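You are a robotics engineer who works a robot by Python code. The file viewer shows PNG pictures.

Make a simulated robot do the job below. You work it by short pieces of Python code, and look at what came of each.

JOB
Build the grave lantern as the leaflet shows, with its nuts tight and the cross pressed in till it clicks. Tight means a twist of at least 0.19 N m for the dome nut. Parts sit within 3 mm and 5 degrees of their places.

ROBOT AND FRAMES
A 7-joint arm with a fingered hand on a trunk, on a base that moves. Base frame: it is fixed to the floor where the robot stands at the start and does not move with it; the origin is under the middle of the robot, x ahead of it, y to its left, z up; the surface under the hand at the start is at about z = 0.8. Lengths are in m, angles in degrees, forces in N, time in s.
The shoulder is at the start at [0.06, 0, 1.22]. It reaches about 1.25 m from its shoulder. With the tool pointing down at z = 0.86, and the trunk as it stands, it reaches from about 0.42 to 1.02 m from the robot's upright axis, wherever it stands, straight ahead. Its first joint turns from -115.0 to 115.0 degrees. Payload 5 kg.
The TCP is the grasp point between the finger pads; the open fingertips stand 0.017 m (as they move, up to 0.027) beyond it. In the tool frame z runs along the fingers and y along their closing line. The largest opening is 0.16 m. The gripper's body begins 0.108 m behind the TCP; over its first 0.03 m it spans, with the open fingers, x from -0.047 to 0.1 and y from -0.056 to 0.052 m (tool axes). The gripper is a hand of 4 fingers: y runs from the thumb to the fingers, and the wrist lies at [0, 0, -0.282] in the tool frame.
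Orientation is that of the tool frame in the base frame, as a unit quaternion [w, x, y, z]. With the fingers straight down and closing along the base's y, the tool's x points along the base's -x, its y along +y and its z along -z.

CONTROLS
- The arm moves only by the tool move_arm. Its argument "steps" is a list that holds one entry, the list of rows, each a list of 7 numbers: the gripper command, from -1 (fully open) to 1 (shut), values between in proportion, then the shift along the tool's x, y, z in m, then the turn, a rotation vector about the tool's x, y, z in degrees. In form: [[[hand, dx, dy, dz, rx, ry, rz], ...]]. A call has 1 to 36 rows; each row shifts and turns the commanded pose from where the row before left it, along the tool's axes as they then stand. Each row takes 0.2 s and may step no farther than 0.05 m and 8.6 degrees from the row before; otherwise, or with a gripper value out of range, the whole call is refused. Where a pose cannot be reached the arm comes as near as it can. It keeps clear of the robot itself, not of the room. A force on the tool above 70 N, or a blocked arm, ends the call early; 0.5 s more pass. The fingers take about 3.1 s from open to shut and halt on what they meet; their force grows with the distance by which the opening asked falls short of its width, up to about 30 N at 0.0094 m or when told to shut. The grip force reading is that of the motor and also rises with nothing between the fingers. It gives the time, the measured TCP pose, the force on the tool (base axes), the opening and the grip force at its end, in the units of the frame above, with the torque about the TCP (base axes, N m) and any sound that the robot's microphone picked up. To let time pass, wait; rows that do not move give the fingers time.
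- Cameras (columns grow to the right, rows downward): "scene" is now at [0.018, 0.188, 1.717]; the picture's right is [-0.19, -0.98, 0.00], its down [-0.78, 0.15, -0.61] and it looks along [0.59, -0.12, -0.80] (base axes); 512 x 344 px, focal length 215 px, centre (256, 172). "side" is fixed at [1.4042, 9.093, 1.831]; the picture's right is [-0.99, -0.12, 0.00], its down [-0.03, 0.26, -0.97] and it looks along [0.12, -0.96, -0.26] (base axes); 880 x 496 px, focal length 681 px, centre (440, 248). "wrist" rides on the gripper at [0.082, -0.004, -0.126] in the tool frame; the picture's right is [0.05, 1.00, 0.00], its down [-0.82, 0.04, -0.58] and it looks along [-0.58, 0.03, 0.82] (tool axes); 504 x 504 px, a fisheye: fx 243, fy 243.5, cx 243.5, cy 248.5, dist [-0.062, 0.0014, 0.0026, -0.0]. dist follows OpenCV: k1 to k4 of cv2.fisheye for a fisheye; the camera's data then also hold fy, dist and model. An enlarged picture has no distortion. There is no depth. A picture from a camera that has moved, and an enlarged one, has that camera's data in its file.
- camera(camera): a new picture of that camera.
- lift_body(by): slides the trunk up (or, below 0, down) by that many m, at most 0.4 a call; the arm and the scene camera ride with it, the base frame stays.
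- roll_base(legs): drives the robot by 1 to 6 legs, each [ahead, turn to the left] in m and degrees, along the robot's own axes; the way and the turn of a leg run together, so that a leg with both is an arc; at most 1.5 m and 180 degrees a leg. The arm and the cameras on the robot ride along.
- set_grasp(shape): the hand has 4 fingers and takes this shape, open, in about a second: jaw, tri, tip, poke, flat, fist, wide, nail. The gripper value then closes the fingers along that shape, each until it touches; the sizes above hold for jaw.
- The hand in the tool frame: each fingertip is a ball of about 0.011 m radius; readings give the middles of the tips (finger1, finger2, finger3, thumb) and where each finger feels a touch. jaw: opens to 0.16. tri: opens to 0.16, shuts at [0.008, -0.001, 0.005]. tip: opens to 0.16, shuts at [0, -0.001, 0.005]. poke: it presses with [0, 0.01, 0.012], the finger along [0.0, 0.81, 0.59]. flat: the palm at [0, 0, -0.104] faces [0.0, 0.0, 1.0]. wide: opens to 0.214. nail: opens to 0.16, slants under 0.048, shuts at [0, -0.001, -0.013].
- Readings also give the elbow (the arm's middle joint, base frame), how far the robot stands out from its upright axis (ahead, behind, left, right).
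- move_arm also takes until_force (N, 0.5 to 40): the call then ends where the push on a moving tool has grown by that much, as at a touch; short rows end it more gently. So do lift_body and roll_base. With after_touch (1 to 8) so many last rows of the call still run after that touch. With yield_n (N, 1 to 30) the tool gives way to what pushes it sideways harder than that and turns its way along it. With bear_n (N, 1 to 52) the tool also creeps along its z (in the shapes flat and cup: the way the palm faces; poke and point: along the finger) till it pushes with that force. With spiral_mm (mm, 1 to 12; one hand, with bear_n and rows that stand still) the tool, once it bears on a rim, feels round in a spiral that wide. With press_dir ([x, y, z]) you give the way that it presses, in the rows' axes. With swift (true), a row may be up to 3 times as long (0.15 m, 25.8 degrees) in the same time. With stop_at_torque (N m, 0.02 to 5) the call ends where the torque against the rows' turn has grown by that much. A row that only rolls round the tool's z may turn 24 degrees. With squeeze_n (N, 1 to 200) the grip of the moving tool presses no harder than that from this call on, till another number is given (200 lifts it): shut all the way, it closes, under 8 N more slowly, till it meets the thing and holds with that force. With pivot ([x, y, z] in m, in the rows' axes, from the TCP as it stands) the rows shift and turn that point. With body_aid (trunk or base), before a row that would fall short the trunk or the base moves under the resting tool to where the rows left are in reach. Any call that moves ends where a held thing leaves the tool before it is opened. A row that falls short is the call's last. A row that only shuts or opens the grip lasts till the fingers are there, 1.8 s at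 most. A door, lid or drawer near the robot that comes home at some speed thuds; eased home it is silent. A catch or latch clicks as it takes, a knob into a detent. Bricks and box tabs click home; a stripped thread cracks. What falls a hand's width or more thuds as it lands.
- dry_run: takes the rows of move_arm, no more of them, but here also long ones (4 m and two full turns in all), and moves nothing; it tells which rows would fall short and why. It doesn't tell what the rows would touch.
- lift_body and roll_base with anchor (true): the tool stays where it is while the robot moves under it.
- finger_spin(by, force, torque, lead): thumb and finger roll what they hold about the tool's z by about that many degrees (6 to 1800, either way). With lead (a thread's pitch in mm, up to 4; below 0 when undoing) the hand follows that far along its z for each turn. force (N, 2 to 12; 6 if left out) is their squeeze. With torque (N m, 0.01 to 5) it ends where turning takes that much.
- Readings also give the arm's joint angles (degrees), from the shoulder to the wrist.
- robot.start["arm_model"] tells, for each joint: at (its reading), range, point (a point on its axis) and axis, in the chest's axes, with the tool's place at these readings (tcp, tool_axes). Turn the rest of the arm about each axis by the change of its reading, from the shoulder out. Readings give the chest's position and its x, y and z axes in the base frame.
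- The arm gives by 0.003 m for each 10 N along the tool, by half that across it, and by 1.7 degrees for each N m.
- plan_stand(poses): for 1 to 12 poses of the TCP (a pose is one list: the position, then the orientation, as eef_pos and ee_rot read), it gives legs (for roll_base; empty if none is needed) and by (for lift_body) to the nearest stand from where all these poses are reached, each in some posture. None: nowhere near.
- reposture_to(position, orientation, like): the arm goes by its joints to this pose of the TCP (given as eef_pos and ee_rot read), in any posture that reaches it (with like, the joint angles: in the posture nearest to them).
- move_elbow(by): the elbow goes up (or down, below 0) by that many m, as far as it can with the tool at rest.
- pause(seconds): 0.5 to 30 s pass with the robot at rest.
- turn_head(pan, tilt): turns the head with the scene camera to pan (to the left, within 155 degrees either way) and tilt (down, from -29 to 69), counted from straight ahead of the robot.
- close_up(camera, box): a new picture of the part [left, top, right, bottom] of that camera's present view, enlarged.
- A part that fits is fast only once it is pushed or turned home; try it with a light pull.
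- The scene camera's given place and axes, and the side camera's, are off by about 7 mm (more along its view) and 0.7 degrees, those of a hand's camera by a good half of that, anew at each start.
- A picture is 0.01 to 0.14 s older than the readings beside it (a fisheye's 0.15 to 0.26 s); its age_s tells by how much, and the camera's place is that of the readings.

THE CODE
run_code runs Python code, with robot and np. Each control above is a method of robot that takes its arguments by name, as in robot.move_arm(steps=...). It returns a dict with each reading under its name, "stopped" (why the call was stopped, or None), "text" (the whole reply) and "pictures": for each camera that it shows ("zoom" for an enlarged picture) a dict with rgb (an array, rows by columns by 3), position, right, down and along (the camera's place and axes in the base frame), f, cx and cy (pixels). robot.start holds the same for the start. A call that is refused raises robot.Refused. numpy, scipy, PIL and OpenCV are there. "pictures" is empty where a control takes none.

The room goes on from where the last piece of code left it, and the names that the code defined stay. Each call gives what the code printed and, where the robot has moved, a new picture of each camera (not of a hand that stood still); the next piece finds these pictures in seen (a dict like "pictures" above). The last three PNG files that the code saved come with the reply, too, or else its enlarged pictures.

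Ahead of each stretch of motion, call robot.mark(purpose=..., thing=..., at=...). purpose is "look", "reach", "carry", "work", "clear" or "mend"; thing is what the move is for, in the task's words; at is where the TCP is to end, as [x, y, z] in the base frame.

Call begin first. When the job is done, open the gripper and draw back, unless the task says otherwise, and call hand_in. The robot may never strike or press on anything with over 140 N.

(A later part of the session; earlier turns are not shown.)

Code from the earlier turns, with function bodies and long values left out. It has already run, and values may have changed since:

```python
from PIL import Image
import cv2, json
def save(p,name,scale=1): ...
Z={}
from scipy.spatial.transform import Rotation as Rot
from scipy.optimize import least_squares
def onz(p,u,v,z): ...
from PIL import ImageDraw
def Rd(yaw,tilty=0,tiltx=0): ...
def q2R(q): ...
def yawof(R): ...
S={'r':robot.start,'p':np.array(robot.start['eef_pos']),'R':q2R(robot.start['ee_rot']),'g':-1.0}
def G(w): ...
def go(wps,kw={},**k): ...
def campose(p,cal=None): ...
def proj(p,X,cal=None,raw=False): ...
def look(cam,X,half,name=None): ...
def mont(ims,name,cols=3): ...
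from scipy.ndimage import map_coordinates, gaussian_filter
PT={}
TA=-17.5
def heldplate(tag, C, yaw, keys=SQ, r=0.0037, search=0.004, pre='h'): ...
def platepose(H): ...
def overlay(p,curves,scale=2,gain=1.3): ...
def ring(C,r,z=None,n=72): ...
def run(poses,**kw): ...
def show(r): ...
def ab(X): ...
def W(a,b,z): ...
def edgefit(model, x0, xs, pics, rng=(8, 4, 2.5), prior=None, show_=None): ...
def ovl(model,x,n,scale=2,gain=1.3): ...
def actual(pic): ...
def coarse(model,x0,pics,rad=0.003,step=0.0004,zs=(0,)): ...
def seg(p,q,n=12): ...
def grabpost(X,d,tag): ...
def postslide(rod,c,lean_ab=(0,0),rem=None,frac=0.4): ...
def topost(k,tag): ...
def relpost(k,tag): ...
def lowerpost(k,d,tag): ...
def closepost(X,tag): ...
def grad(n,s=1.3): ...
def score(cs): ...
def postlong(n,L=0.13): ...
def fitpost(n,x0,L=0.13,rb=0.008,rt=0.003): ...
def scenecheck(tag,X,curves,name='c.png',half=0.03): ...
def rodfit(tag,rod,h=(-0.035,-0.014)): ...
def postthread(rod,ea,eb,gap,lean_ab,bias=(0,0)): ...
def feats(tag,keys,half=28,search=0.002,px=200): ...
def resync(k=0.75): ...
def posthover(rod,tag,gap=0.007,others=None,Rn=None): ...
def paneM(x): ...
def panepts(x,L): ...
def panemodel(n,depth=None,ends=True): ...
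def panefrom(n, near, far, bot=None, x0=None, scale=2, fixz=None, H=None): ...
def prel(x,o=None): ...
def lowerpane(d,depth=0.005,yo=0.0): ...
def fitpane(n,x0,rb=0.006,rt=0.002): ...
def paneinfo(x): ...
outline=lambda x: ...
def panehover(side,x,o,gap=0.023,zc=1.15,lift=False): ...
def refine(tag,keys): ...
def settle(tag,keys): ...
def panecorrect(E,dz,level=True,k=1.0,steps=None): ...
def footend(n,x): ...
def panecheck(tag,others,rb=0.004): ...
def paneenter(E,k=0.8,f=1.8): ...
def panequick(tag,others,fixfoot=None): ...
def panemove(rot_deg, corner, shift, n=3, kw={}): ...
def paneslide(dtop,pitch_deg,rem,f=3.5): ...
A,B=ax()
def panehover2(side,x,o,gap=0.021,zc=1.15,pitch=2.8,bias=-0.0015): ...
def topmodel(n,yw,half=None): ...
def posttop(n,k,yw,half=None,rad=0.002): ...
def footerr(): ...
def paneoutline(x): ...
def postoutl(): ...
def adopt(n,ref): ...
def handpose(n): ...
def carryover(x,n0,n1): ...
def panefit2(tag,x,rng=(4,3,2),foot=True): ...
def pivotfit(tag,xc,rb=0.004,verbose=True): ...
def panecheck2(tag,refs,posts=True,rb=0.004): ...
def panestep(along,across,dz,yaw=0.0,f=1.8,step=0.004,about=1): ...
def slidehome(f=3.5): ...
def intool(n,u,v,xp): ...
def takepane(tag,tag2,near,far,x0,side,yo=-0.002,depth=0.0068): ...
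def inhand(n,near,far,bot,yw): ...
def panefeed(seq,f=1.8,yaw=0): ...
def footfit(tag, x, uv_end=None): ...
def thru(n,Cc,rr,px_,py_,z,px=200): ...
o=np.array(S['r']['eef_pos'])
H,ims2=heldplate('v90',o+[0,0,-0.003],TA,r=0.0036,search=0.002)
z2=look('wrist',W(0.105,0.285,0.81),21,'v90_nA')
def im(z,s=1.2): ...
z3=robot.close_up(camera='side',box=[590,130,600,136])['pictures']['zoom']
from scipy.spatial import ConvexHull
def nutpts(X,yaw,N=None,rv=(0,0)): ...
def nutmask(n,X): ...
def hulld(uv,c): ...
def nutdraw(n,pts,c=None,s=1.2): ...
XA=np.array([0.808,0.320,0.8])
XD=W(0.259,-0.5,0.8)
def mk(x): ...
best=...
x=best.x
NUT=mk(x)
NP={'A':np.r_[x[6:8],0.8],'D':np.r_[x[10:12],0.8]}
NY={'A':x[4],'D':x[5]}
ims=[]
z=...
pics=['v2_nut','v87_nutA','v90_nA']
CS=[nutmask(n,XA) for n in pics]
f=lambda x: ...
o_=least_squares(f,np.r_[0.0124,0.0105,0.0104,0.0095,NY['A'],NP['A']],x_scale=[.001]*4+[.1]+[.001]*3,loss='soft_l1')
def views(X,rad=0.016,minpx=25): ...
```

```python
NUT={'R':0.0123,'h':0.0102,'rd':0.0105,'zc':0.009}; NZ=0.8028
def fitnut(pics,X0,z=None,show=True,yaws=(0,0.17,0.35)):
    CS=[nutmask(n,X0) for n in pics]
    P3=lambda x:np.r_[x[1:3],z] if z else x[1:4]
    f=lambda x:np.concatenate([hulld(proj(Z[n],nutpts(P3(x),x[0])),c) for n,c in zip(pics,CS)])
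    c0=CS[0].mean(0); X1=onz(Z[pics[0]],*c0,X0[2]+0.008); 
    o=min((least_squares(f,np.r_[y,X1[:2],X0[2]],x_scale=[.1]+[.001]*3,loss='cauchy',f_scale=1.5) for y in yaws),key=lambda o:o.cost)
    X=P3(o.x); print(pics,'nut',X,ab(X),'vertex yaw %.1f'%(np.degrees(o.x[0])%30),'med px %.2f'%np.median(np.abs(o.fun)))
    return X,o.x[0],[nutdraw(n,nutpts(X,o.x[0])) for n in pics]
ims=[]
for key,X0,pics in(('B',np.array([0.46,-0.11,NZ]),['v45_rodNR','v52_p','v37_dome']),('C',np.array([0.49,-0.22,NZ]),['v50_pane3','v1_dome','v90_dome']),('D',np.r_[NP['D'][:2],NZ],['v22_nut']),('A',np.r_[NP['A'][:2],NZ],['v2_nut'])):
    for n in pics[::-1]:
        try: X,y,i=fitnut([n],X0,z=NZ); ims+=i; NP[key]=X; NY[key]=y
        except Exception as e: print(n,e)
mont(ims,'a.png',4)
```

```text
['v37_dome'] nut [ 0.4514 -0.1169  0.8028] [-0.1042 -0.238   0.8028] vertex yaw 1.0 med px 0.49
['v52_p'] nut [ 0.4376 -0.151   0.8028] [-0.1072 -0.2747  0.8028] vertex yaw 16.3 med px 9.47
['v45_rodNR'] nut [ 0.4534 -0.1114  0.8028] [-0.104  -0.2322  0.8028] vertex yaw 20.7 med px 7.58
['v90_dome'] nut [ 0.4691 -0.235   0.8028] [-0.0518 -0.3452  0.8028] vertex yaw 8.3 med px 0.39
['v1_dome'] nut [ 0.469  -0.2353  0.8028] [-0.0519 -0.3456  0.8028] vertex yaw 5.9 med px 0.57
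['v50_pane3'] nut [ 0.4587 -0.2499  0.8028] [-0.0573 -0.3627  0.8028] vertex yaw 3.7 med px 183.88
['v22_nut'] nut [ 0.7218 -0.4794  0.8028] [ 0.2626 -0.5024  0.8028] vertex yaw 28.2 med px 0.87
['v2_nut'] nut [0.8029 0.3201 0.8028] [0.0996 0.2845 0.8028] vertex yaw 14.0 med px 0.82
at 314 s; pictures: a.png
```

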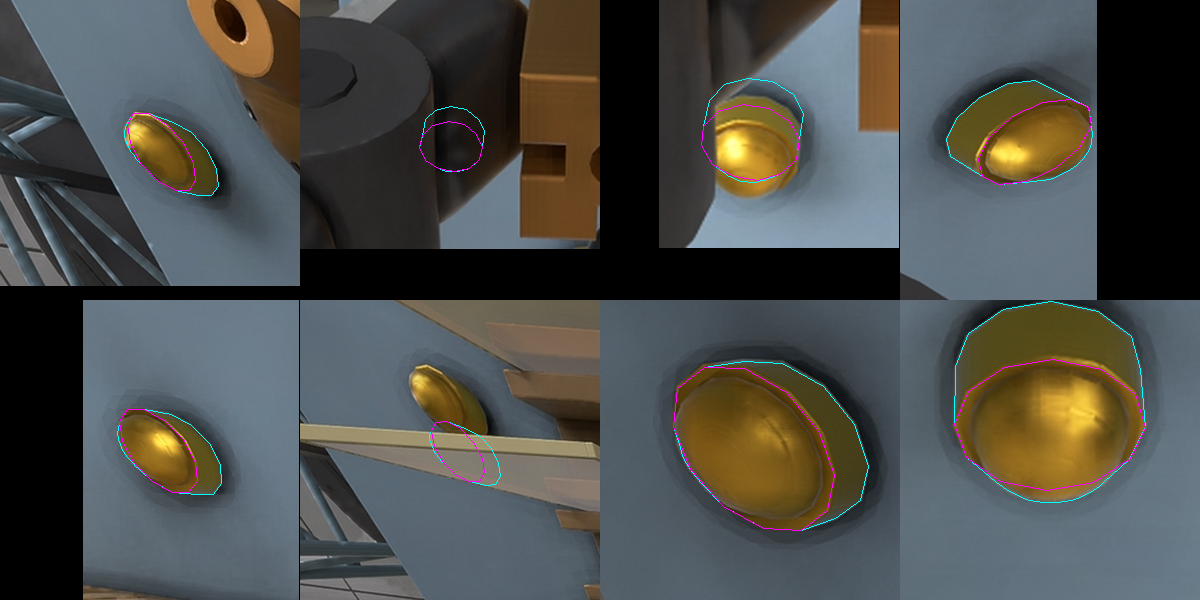

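```python
NP['B']=np.array([0.4514,-0.1169,NZ]); NY['B']=np.radians(1.0); NP['C']=np.array([0.469,-0.2352,NZ]); NY['C']=np.radians(7)
ROOF=0.9692
p0=S['p'].copy()
robot.mark(purpose="clear",thing="roof plate",at=[float(p0[0]),float(p0[1]),1.03])
r=robot.set_grasp(shape='tip'); S['r']=r; S['g']=-1.0; show(r); print(r['fingertips'])
def nutlook(tag,key,half=24):
    look('wrist',NP[key]+[0,0,0.008],half,tag+'_n'); X,y,i=fitnut([tag+'_n'],NP[key],z=NZ); X2,y2,i2=fitnut([tag+'_n'],NP[key])
    o=np.array(S['r']['eef_pos']); R=q2R(S['r']['ee_rot']); print('nut in tool mm',R.inv().apply(X-o)*1000,'free z',R.inv().apply(X2-o)*1000,'flat vs pinch %.1f'%((np.degrees(y)+15-yawof(R)+15)%30-15))
    mont([i[0].resize((600,600)),i2[0].resize((600,600))],'a.png'); return X,y,X2
yawB=-224.0; Rn=Rd(yawB); t=np.r_[(NP['B']-Rn.apply([0,-0.001,0]))[:2],0.858]
robot.mark(purpose="reach",thing="dome nut",at=[float(t[0]),float(t[1]),0.817])
go([(np.r_[p0[:2],1.04],None),(np.r_[t[:2],1.0],Rn),(t,None)],rad=0.06,v=0.04,acc=0.008,g=G(0.038),gfrom=0.2)
print(S['r']['elbow'],S['r']['fingertips'])
X,y,X2=nutlook('v91','B')
```

```text
t 314.5 pos [0.6232, 0.0788, 0.972] yaw 162.39 zax [0.0006 0.004 ] F [0.1, -0.6, 0.1] M [-0.04, -0.02, 0.02] w 0.1579 gf 0.1 | err mm [ 1.   1.2 -0.1]
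[[0.0295, 0.1202, -0.0116], [-0.0001, 0.0895, 0.0055], [-0.0302, 0.1211, -0.0116], [0.0003, -0.0894, 0.0048]]
t 318.0 pos [0.452, -0.1181, 0.8583] yaw 136.06 zax [ 0.0037 -0.0015] F [-0.4, -1.0, 0.5] M [-0.02, 0.0, -0.02] w 0.0396 gf 0.0 | err mm [ 1.3 -0.5  0.3]
[0.4205, 0.0573, 1.5658] [[0.03, 0.1199, -0.012], [0.001, 0.0278, 0.0065], [-0.0295, 0.1249, -0.0145], [-0.0002, -0.0348, 0.0045]]
['v91_n'] nut [ 0.4516 -0.1166  0.8028] [-0.1041 -0.2376  0.8028] vertex yaw 26.1 med px 1.80
['v91_n'] nut [ 0.4524 -0.1175  0.8051] [-0.1031 -0.2383  0.8051] vertex yaw 26.4 med px 0.76
nut in tool mm [-1.5585 -0.7414 55.4958] free z [-0.3354 -0.5855 53.164 ] flat vs pinch -5.0
at 318 s; pictures: scene, wrist, side, a.png
```

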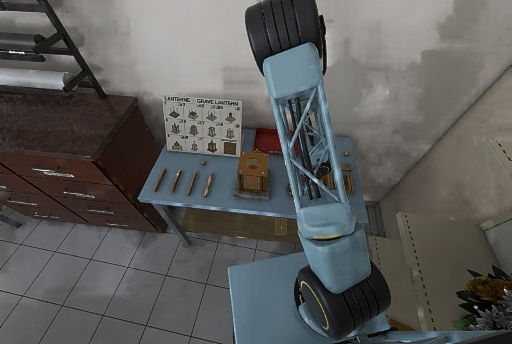

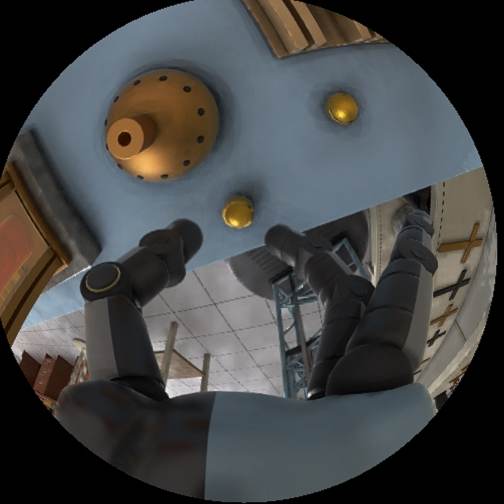

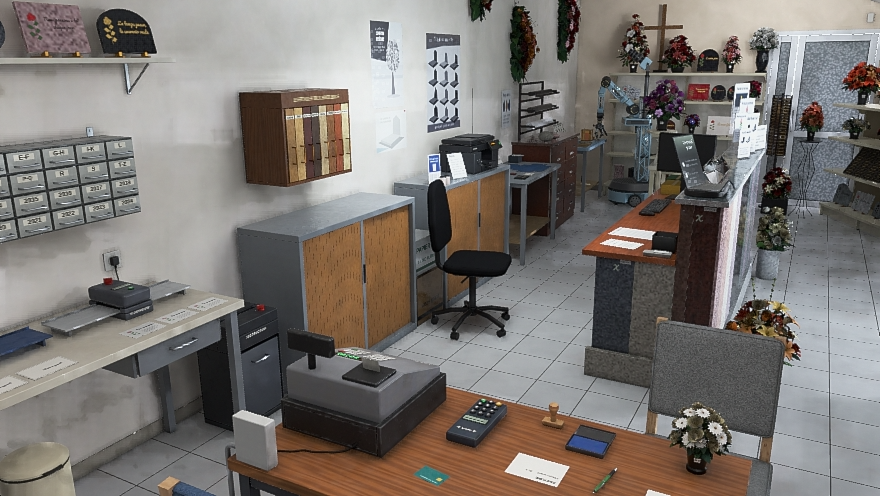

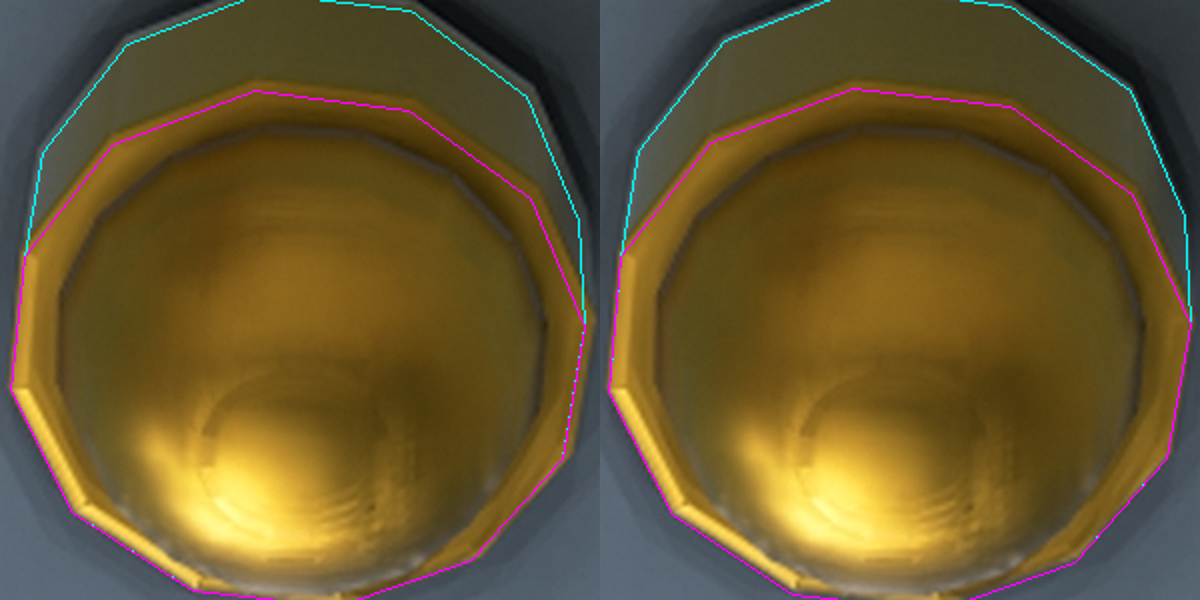

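```python
NUT={'R':0.0125,'h':0.010,'rd':0.0106,'zc':0.009}
def nutedges(n,x0,pinched=False):
    # x = base centre, vertex yaw, tilt rotvec xy; edges chosen once for the start pose
    o=campose(Z[n])[0]-x0[:3]; az=np.arctan2(o[1],o[0]); el=np.arctan2(o[2],np.hypot(o[0],o[1])); ks=[]
    ty=q2R(Z[n]['rd']['ee_rot']).apply([0,1,0]); ay=np.arctan2(ty[1],ty[0])
    for k in range(12):
        a=x0[3]+(k+0.5)*np.pi/6; d=abs((a-az+np.pi)%(2*np.pi)-np.pi)
        if pinched and abs(np.cos(a-ay))>0.9: continue
        if d<np.radians(140 if el>np.radians(58) else 112): ks.append((k,NUT['h']))
        if d<np.radians(72): ks.append((k,0.0))
    def m(x):
        R=Rot.from_rotvec([x[4],x[5],0]); V=lambda k,h:np.array([NUT['R']*np.cos(x[3]+k*np.pi/6),NUT['R']*np.sin(x[3]+k*np.pi/6),h])
        return [(n,x[:3]+R.apply(seg(V(k,h)*0.9+V(k+1,h)*0.1,V(k,h)*0.1+V(k+1,h)*0.9,8))) for k,h in ks]
    return m
def nutfit(n,X,y,pinched=False,tilt=False,search=0.0):
    x=np.r_[X,y,0,0]
    if search:
        best=(-1,)
        for dy in np.radians(np.arange(-15,15,3)):
            q=x+np.r_[0,0,0,dy,0,0]; m=nutedges(n,q,pinched); q[:3]+=coarse(m,q,[n],rad=search,step=0.0003); s=score(m(q))/len(m(q))
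            if s>best[0]: best=(s,q)
        x=best[1]
    m=nutedges(n,x,pinched)
    if tilt: x=edgefit(m,x,[.001]*3+[.03]*3,[n],rng=(7,4,3))
    else: x[:4]=edgefit(lambda q:m(np.r_[q,0,0]),x[:4],[.001]*3+[.03],[n],rng=(7,4,3))
    R=Rot.from_rotvec(Z[n].get('dr',np.zeros(3)))*q2R(Z[n]['rd']['ee_rot'])
    print('nut',x[:3],'in tool mm',R.inv().apply(x[:3]-actual(n))*1000,'flat vs pinch %.1f'%((np.degrees(x[3])+15-yawof(R)+15)%30-15),'tilt',np.degrees(x[4:]))
    c=proj(Z[n],x[:3]+[0,0,0.008])*2; return x,ovl(m,x,n,2,1.2).crop((int(c[0]-400),int(c[1]-400),int(c[0]+400),int(c[1]+400)))
xn,i=nutfit('v91_n',X,y); i.save('a.png')
def nutgrab(xn,yo=-0.002):
    o=np.array(S['r']['eef_pos']); R=q2R(S['r']['ee_rot']); dyaw=(np.degrees(xn[3])+15-yawof(R)+15)%30-15
    Rn=Rot.from_euler('z',dyaw,degrees=True)*S['R']; d=xn[:3]-Rn.apply([0,yo,0])-o; p0=S['p'].copy(); dz=o[2]-(xn[2]-0.0028+0.0165)
    ds=list(np.arange(0.005,dz-0.005,0.005))+[dz-0.004,dz-0.002,dz-0.0005,dz+0.001,dz+0.0025,dz+0.004]
    r=run([(p0+np.r_[d[:2],0]*min(1,(i+1)/3)+[0,0,-h],Rot.from_euler('z',dyaw*min(1,(i+1)/3),degrees=True)*S['R'],S['g']) for i,h in enumerate(ds)],until_force=2.5)
    return r
r=nutgrab(xn)
look('wrist',xn[:3]+[0,0,0.008],34,'v92_n'); xn2,i2=nutfit('v92_n',xn[:3],xn[3],search=0.002); mont([i,i2],'a.png')
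```

```text
edgefit median px 0.20
nut [ 0.4521 -0.1173  0.8041] in tool mm [-0.7171 -0.5304 54.2177] flat vs pinch -4.7 tilt [0. 0.]
t 320.8 pos [0.4508, -0.1179, 0.8203] yaw 131.48 zax [ 0.0028 -0.0035] F [-0.2, -0.7, 0.9] M [0.03, 0.02, 0.01] w 0.0387 gf 0.1 | err mm [1.5 0.2 0. ]
   >> touch: [-, -, -, [-0.0043, -0.036, 0.0189]]
   >> stopped in row 11: the force on the tool changed by as much as was asked; the commanded pose now lies on the row's line, as far along as the tool got
edgefit median px 0.18
nut [ 0.4527 -0.1171  0.8032] in tool mm [ 0.567  -1.9905 17.1371] flat vs pinch -0.0 tilt [0. 0.]
at 321 s; pictures: scene, wrist, side, a.png
```

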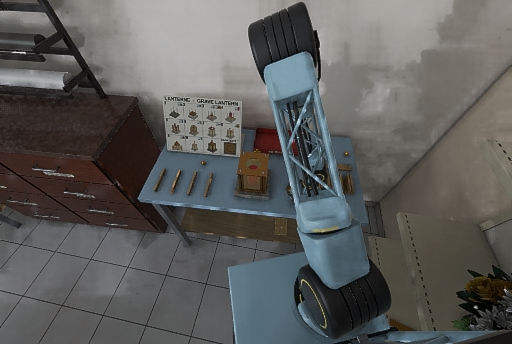

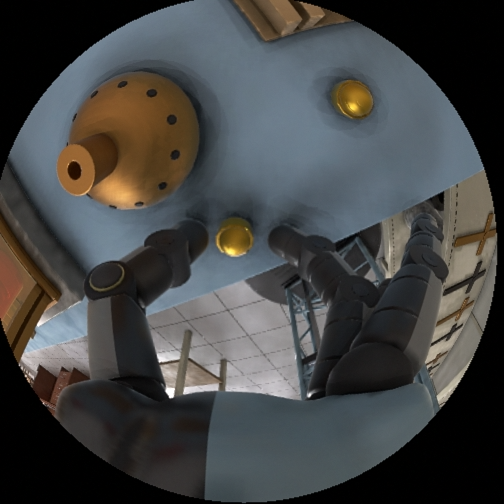

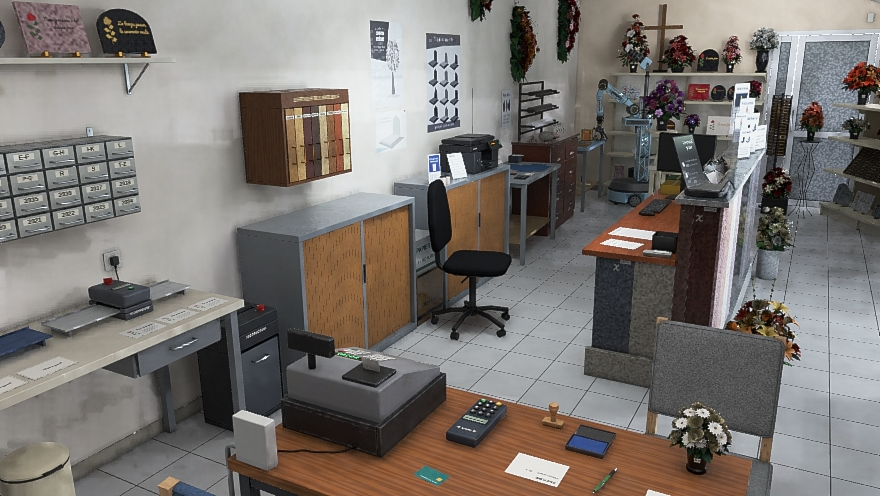

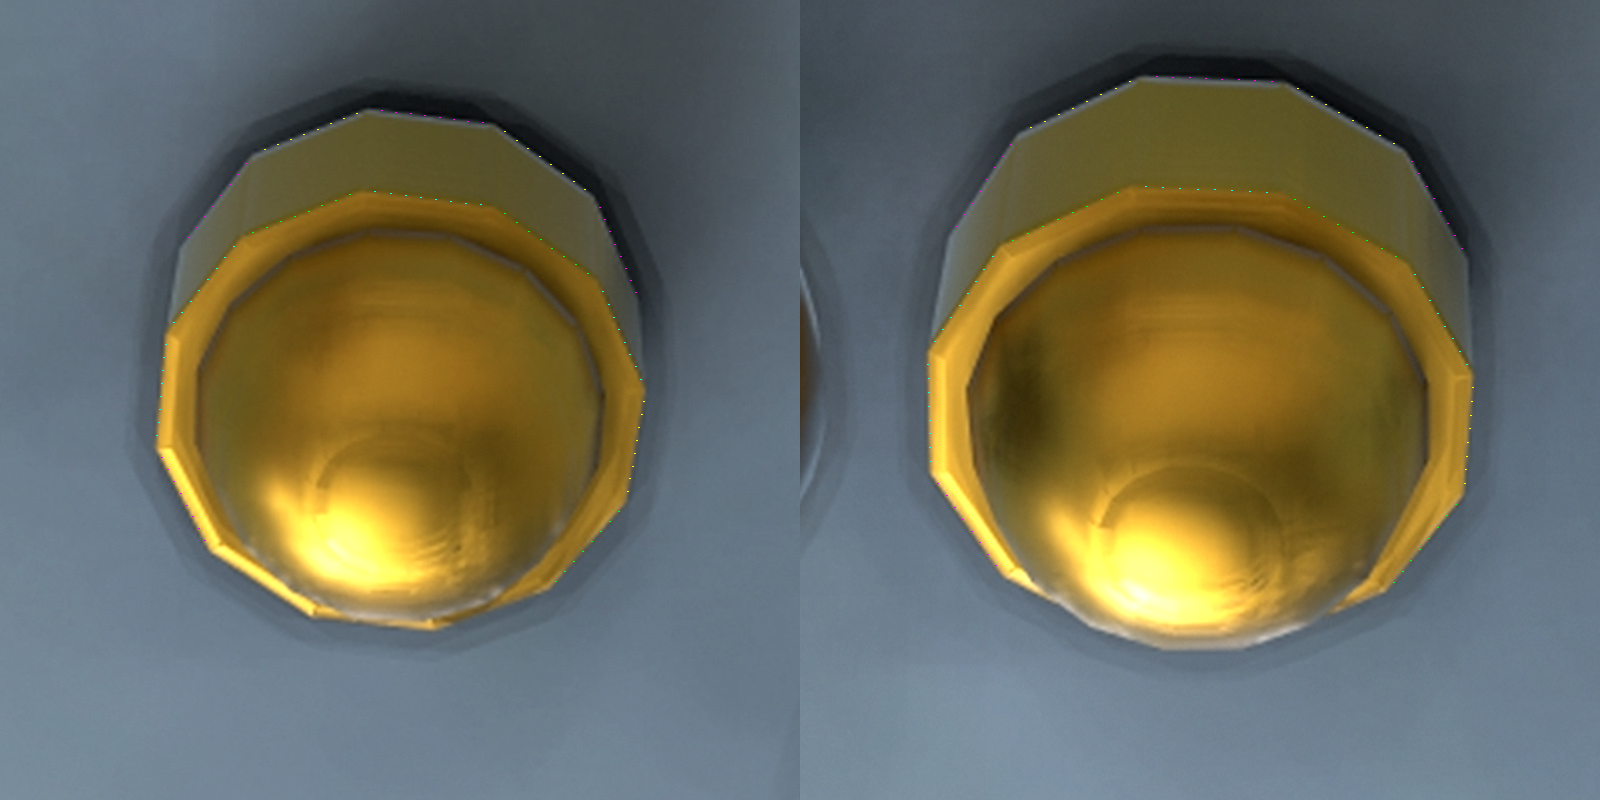

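```python
r=run([(S['p'],S['R'],G(0.008))],squeeze_n=9); print(r['fingertips'])
look('wrist',xn2[:3]+[0,0,0.008],40,'v93_n'); xn3,i3=nutfit('v93_n',xn2[:3],xn2[3],pinched=True,search=0.002); save(Z['v93_n'],'a.png',2)
```

```text
t 322.2 pos [0.4508, -0.118, 0.8201] yaw 131.59 zax [ 0.0028 -0.0035] F [0.1, 0.3, -0.4] M [0.02, -0.03, -0.01] w 0.0218 gf 8.9 | err mm [ 1.5  0.1 -0.2]
   >> mean force: [0.03, -0.03, 0.35]
   >> touch: [-, [0.0009, 0.011, 0.0052], -, [-0.0009, -0.0126, 0.0042]]
[[0.0303, 0.1111, -0.0039], [0.0002, 0.0186, 0.0058], [-0.0298, 0.1111, -0.0039], [-0.0001, -0.0215, 0.0031]]
edgefit median px 0.48
nut [ 0.4511 -0.1186  0.8033] in tool mm [ 0.5433  0.1975 16.7575] flat vs pinch 2.1 tilt [0. 0.]
at 322 s; pictures: scene, wrist, side, a.png
```

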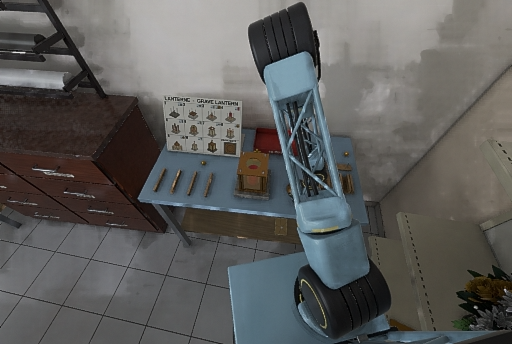

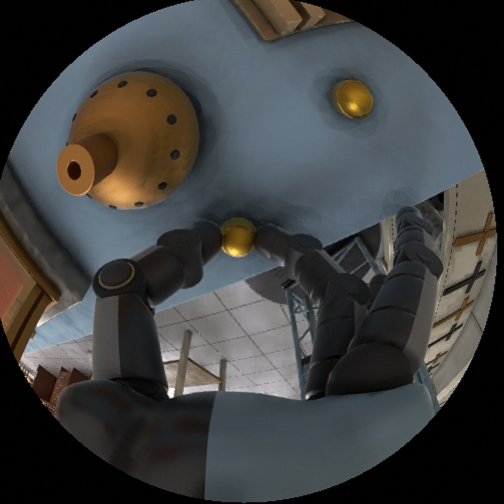

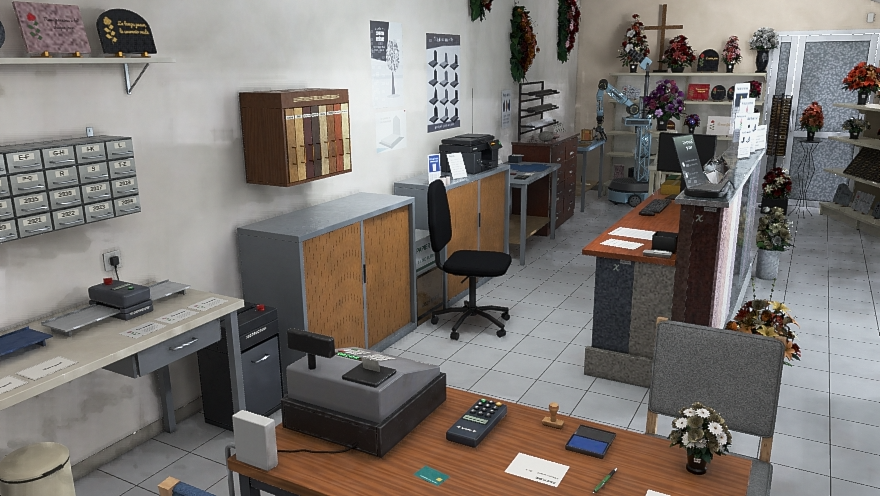

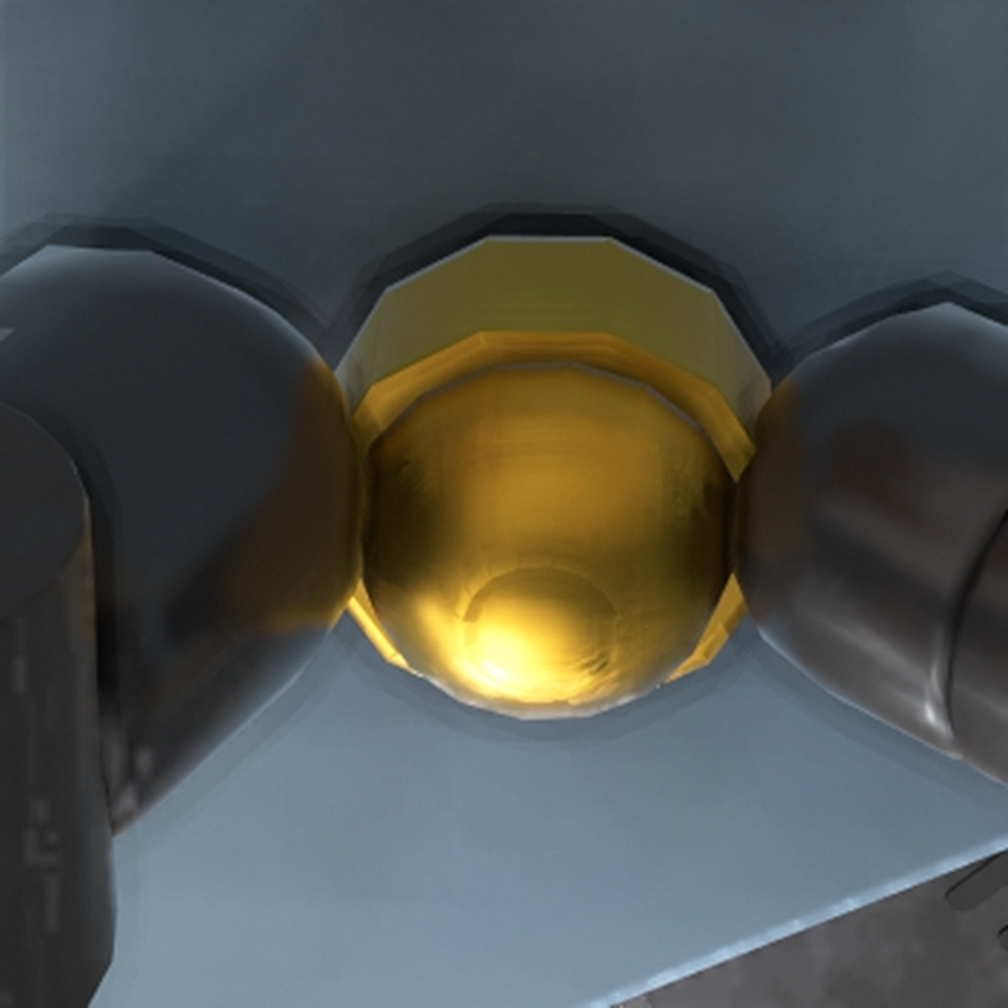

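```python
NH={}
def nutcarry(key,yaw,xn,n,gap=0.022,via=()):
    R=q2R(Z[n]['rd']['ee_rot']); rel=R.inv().apply(xn[:3]-actual(n)); Rn=Rd(yaw); rod=PT['rod'+key]; t=rod+[0,0,gap]-Rn.apply(rel); p0=S['p'].copy()
    NH.update(rel=rel,dy=xn[3]-np.radians(yawof(R)),key=key)
    robot.mark(purpose="carry",thing="dome nut",at=[float(t[0]),float(t[1]),0.997])
    return go([(p0+[0,0,0.05],None),(np.r_[p0[:2],1.05],Rot.from_euler('z',0,degrees=True)*S['R'])]+list(via)+[(np.r_[t[:2],1.05],Rn),(t,None)],rad=0.09,v=0.04,acc=0.007,w=8.3)
def nutcheck(tag,refs,half=36):
    o=np.array(S['r']['eef_pos']); R=q2R(S['r']['ee_rot']); X=o+R.apply(NH['rel'])
    ims=feats(tag,refs,search=0.003,px=160) if refs else []
    look('wrist',X+[0,0,0.004],half,tag+'_n')
    if refs: settle(tag,refs)
    X=actual(tag+'_n')+R.apply(NH['rel'])
    x,i=nutfit(tag+'_n',X,np.radians(yawof(R))+NH['dy'],pinched=True,search=0.0015)
    rod=PT['rod'+NH['key']]; e=x[:3]-rod; print('nut - rod: tool mm',R.inv().apply(e)*1000)
    z=Z[tag+'_n']; m=nutedges(tag+'_n',x,True); overlay(z,[c for _,c in m(x)]+[ring(rod,0.002)],2,1.2).save('a.png')
    if ims: mont(ims,'b.png',5)
    return x,e
nutcarry('NR',TA-170,xn3,'v93_n'); print(S['r']['elbow'])
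x,e=nutcheck('v94',['rodNR','rodFR','rodFL','rodNL','dome'])
```

```text
t 326.0 pos [0.5587, 0.0464, 1.0184] yaw 172.55 zax [0.0001 0.002 ] F [0.3, 1.6, -1.1] M [0.02, 0.0, -0.01] w 0.0217 gf 8.9 | err mm [-0.5  0.1 -2. ]
   >> touch: [-, [0.0, 0.0114, 0.0047], -, [-0.0008, -0.0116, 0.0038]]
[0.2705, 0.1772, 1.6393]
refs ['rodFR', 'rodFL', 'rodNL', 'dome'] dp [ 0.   1.8 -0.1] [ 0.03  0.18 -0.05]
edgefit median px 0.51
nut [0.5588 0.0464 1.0046] in tool mm [ 0.3313  1.8043 13.7279] flat vs pinch 1.9 tilt [0. 0.]
nut - rod: tool mm [ -0.9978  -0.4318 -22.9891]
at 326 s; pictures: scene, wrist, side, a.png, b.png
```

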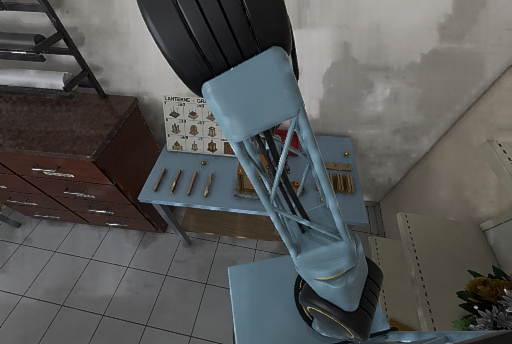

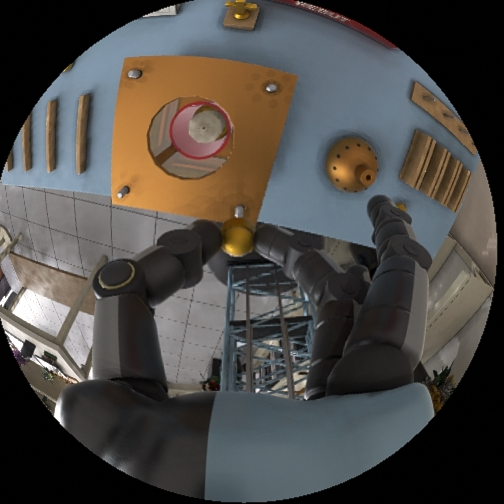

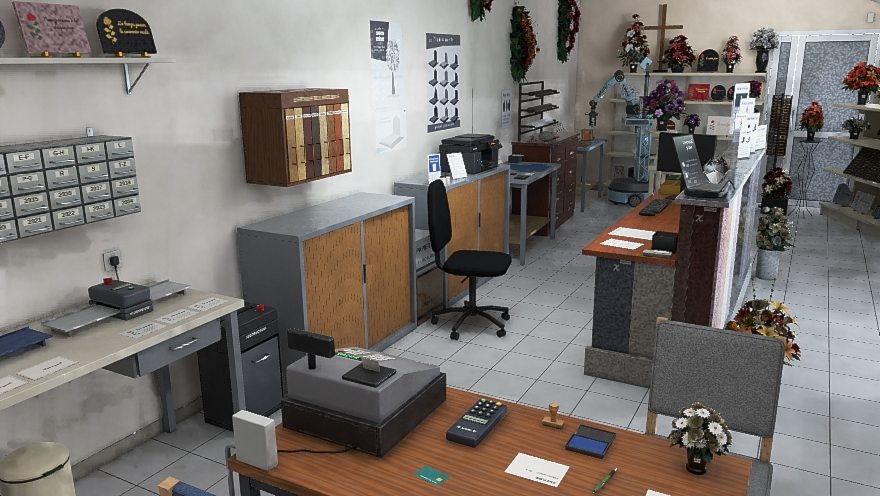

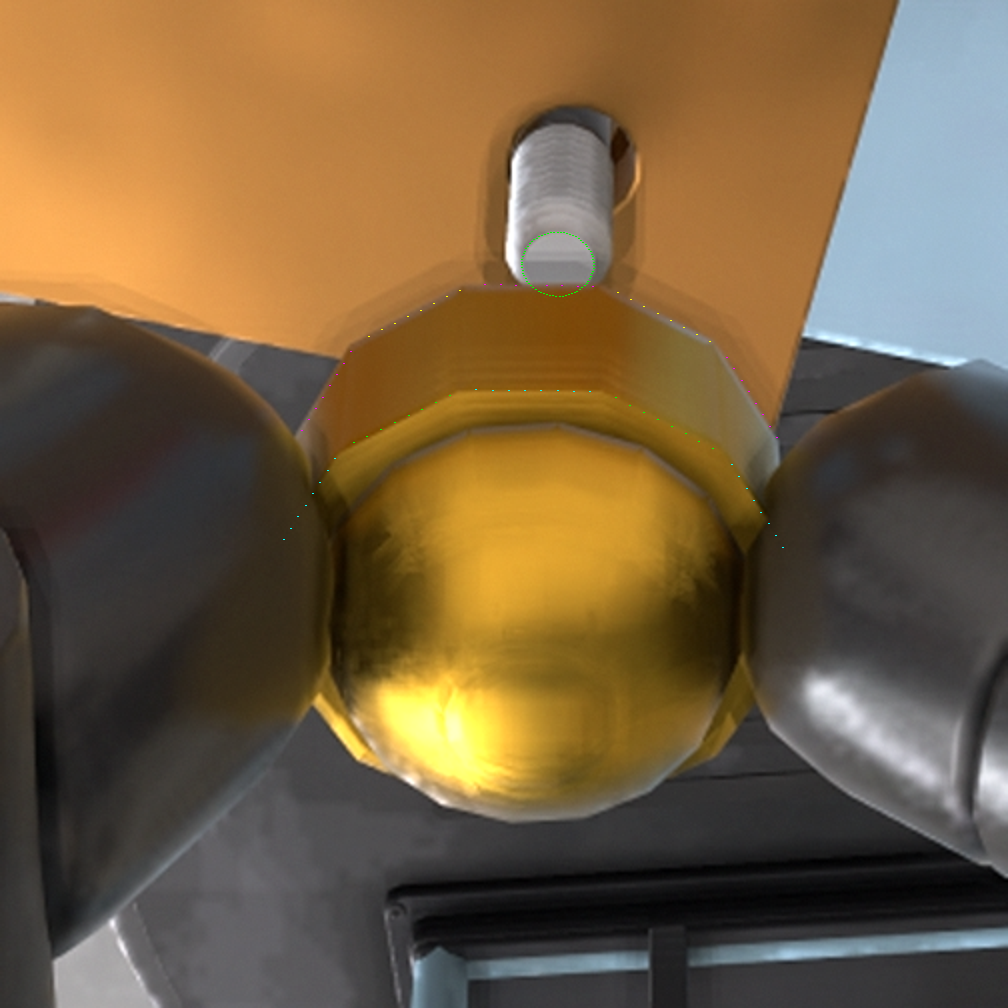

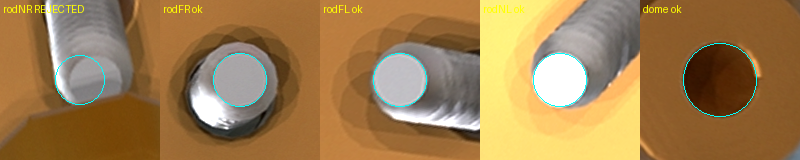

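```python
def camrel(X,n):
    R=Rot.from_rotvec(Z[n].get('dr',np.zeros(3)))*q2R(Z[n]['rd']['ee_rot']); return R.inv().apply(X-campose(Z[n])[0])
for X_,n in((xn2[:3],'v92_n'),(xn3[:3],'v93_n'),(x[:3],'v94_n')): v=camrel(X_,n); print(n,v*1000,np.linalg.norm(v)*1000)
print('rod',camrel(PT['rodNR'],'v94_n')*1000)
```

```text
v92_n [-88.279   -2.6269 141.2514] 166.58942639165312
v93_n [-88.2271  -0.5328 140.7746] 166.13787637605503
v94_n [-87.9279  -0.561  141.3069] 166.43096763489362
rod [-86.8585  -0.1269 164.2927]
at 326 s; pictures: none, as the robot has not moved
```

```python
def nutdown(e,over=0.014,f=3.0):
    p0=S['p'].copy(); g=e[2]; ds=list(np.arange(0.005,g-0.003,0.005))+list(g+np.arange(-0.002,over,0.002))
    return run([(p0-np.r_[e[:2],0]*min(1,(i+1)/2)+[0,0,-h],S['R'],S['g']) for i,h in enumerate(ds)],until_force=f)
R=q2R(S['r']['ee_rot']); NH['rel']=np.array([0.0004,0.0008,0.0155])
r=nutdown(R.apply([-0.0012,-0.0004,-0.023]))
x,e=nutcheck('v95',['rodFR','rodFL','rodNL','dome']); print(camrel(x[:3],'v95_n')*1000)
```

```text
t 328.6 pos [0.5596, 0.0457, 0.9911] yaw 172.55 zax [0.0021 0.0019] F [0.4, 0.3, -0.3] M [-0.02, 0.01, 0.0] w 0.0219 gf 9.2 | err mm [-0.8 -0.1  0. ]
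   >> touch: [-, [0.0003, 0.0107, 0.0051], -, [-0.0022, -0.0121, 0.0034]]
   >> stopped in row 10: the force on the tool changed by as much as was asked; the commanded pose now lies on the row's line, as far along as the tool got
refs ['rodFR', 'rodFL', 'rodNL', 'dome'] dp [-0.2 -0.4 -0.1] [ 0.    0.09 -0.04]
edgefit median px 0.17
nut [0.5598 0.0459 0.9772] in tool mm [ 0.2309 -0.5934 13.8057] flat vs pinch 2.9 tilt [0. 0.]
nut - rod: tool mm [-0.0011  0.0109  4.4594]
[-88.1877  -0.7839 140.5507]
at 329 s; pictures: scene, wrist, side, a.png, b.png
```

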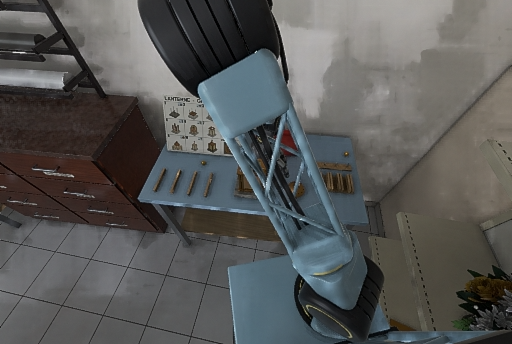

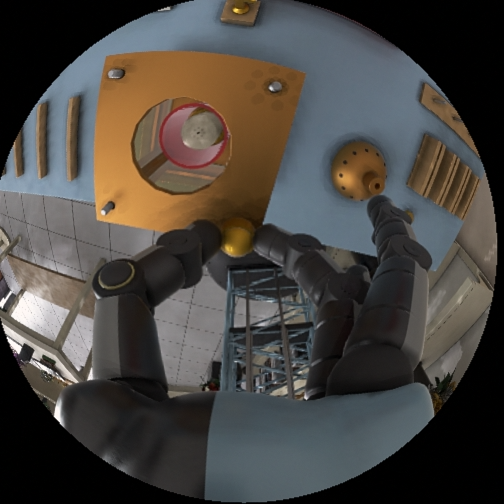

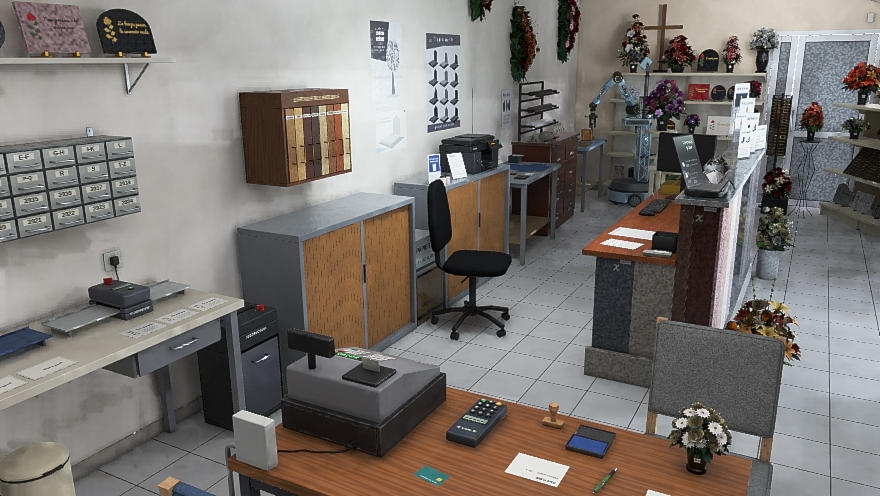

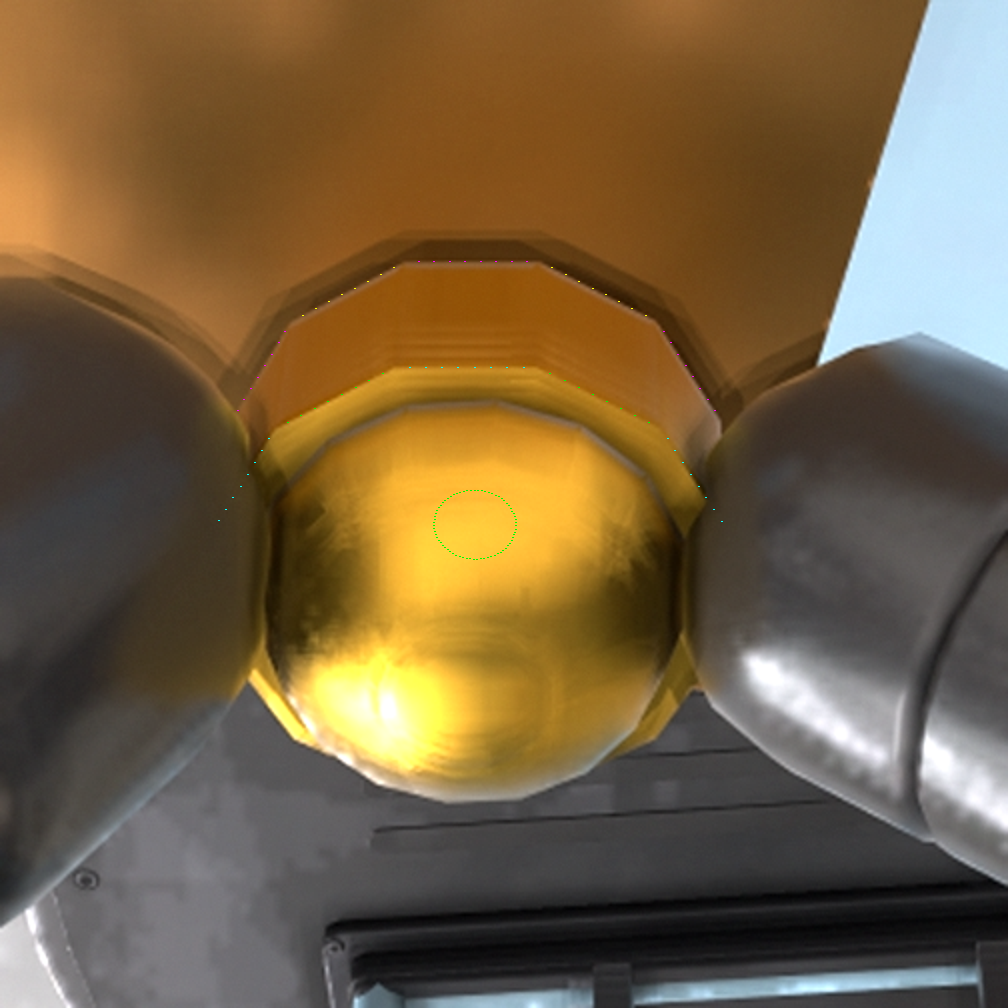

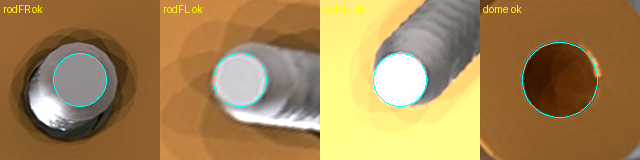

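```python
def spin(by,torque=None,force=6,lead=1.0):
    kw=dict(by=by,force=force,lead=lead)
    if torque: kw['torque']=torque
    p1=np.array(S['r']['eef_pos']); r=robot.finger_spin(**kw); S['r']=r
    S['p']=S['p']+(np.array(r['eef_pos'])-p1); S['g']=G(r['width']); show(r); print(r['fingertips']); return r
def nutonrod(tag,refs,key=None,z0=None,half=36):
    key=key or NH['key']; rod=PT['rod'+key]; o=np.array(S['r']['eef_pos'])
    ims=feats(tag,refs,search=0.003,px=160) if refs else []
    n=tag+'_n'; look('wrist',np.r_[rod[:2],z0+0.004],half,n)
    if refs: settle(tag,refs)
    best=(-1,)
    for zz in z0+np.arange(-0.006,0.00601,0.0003):
        for y in np.radians(np.arange(0,30,1.5)):
            q=np.r_[rod[:2],zz,y,0,0]; m=nutedges(n,q,True); s=score(m(q))/len(m(q))
            if s>best[0]: best=(s,q)
    q=best[1]; m=nutedges(n,q,True); q2=edgefit(lambda v:m(np.r_[rod[:2],v,0,0]),q[2:4],[.001,.03],[n],rng=(5,3))
    x,i=nutfit(n,np.r_[rod[:2],q2[0]],q2[1],pinched=True)
    print('on the rod axis: base z %.4f, over roof %.2f mm, vertex yaw %.1f; below TCP %.1f mm'%(q2[0],(q2[0]-ROOF)*1000,np.degrees(q2[1])%30,(actual(n)[2]-q2[0])*1000))
    overlay(Z[n],[c for _,c in m(np.r_[rod[:2],q2,0,0])],2,1.2).save('a.png'); return q2
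robot.mark(purpose="work",thing="dome nut",at=[float(PT['rodNR'][0]),float(PT['rodNR'][1]),0.986])
r=spin(720,torque=0.25)
q=nutonrod('v96',['rodFR','rodFL','rodNL','dome'],z0=0.9755)
```

```text
t 388.6 pos [0.5596, 0.0463, 0.9898] yaw 168.18 zax [-0.0014 -0.0139] F [-0.2, 0.7, 0.2] M [0.01, 0.0, 0.0] w 0.0297 gf 0.1 | err mm [-0.8 -0.1  0. ]
   >> mean force: [0.04, -0.3, 0.13]
   >> fingers rolled: 720.0
   >> strokes: 8
[[0.0305, 0.1232, -0.0125], [0.0001, 0.0259, 0.0069], [-0.0303, 0.1242, -0.0136], [0.0002, -0.0274, 0.0035]]
refs ['rodFR', 'rodFL', 'rodNL', 'dome'] dp [-0.1  0.6 -0.1] [ 0.07  0.12 -0.01]
edgefit median px 0.58
edgefit median px 0.14
nut [0.5599 0.0458 0.9755] in tool mm [ 0.6484  0.8728 14.2274] flat vs pinch 12.9 tilt [0. 0.]
on the rod axis: base z 0.9752, over roof 5.96 mm, vertex yaw 15.9; below TCP 14.5 mm
at 389 s; pictures: scene, wrist, side, a.png
```

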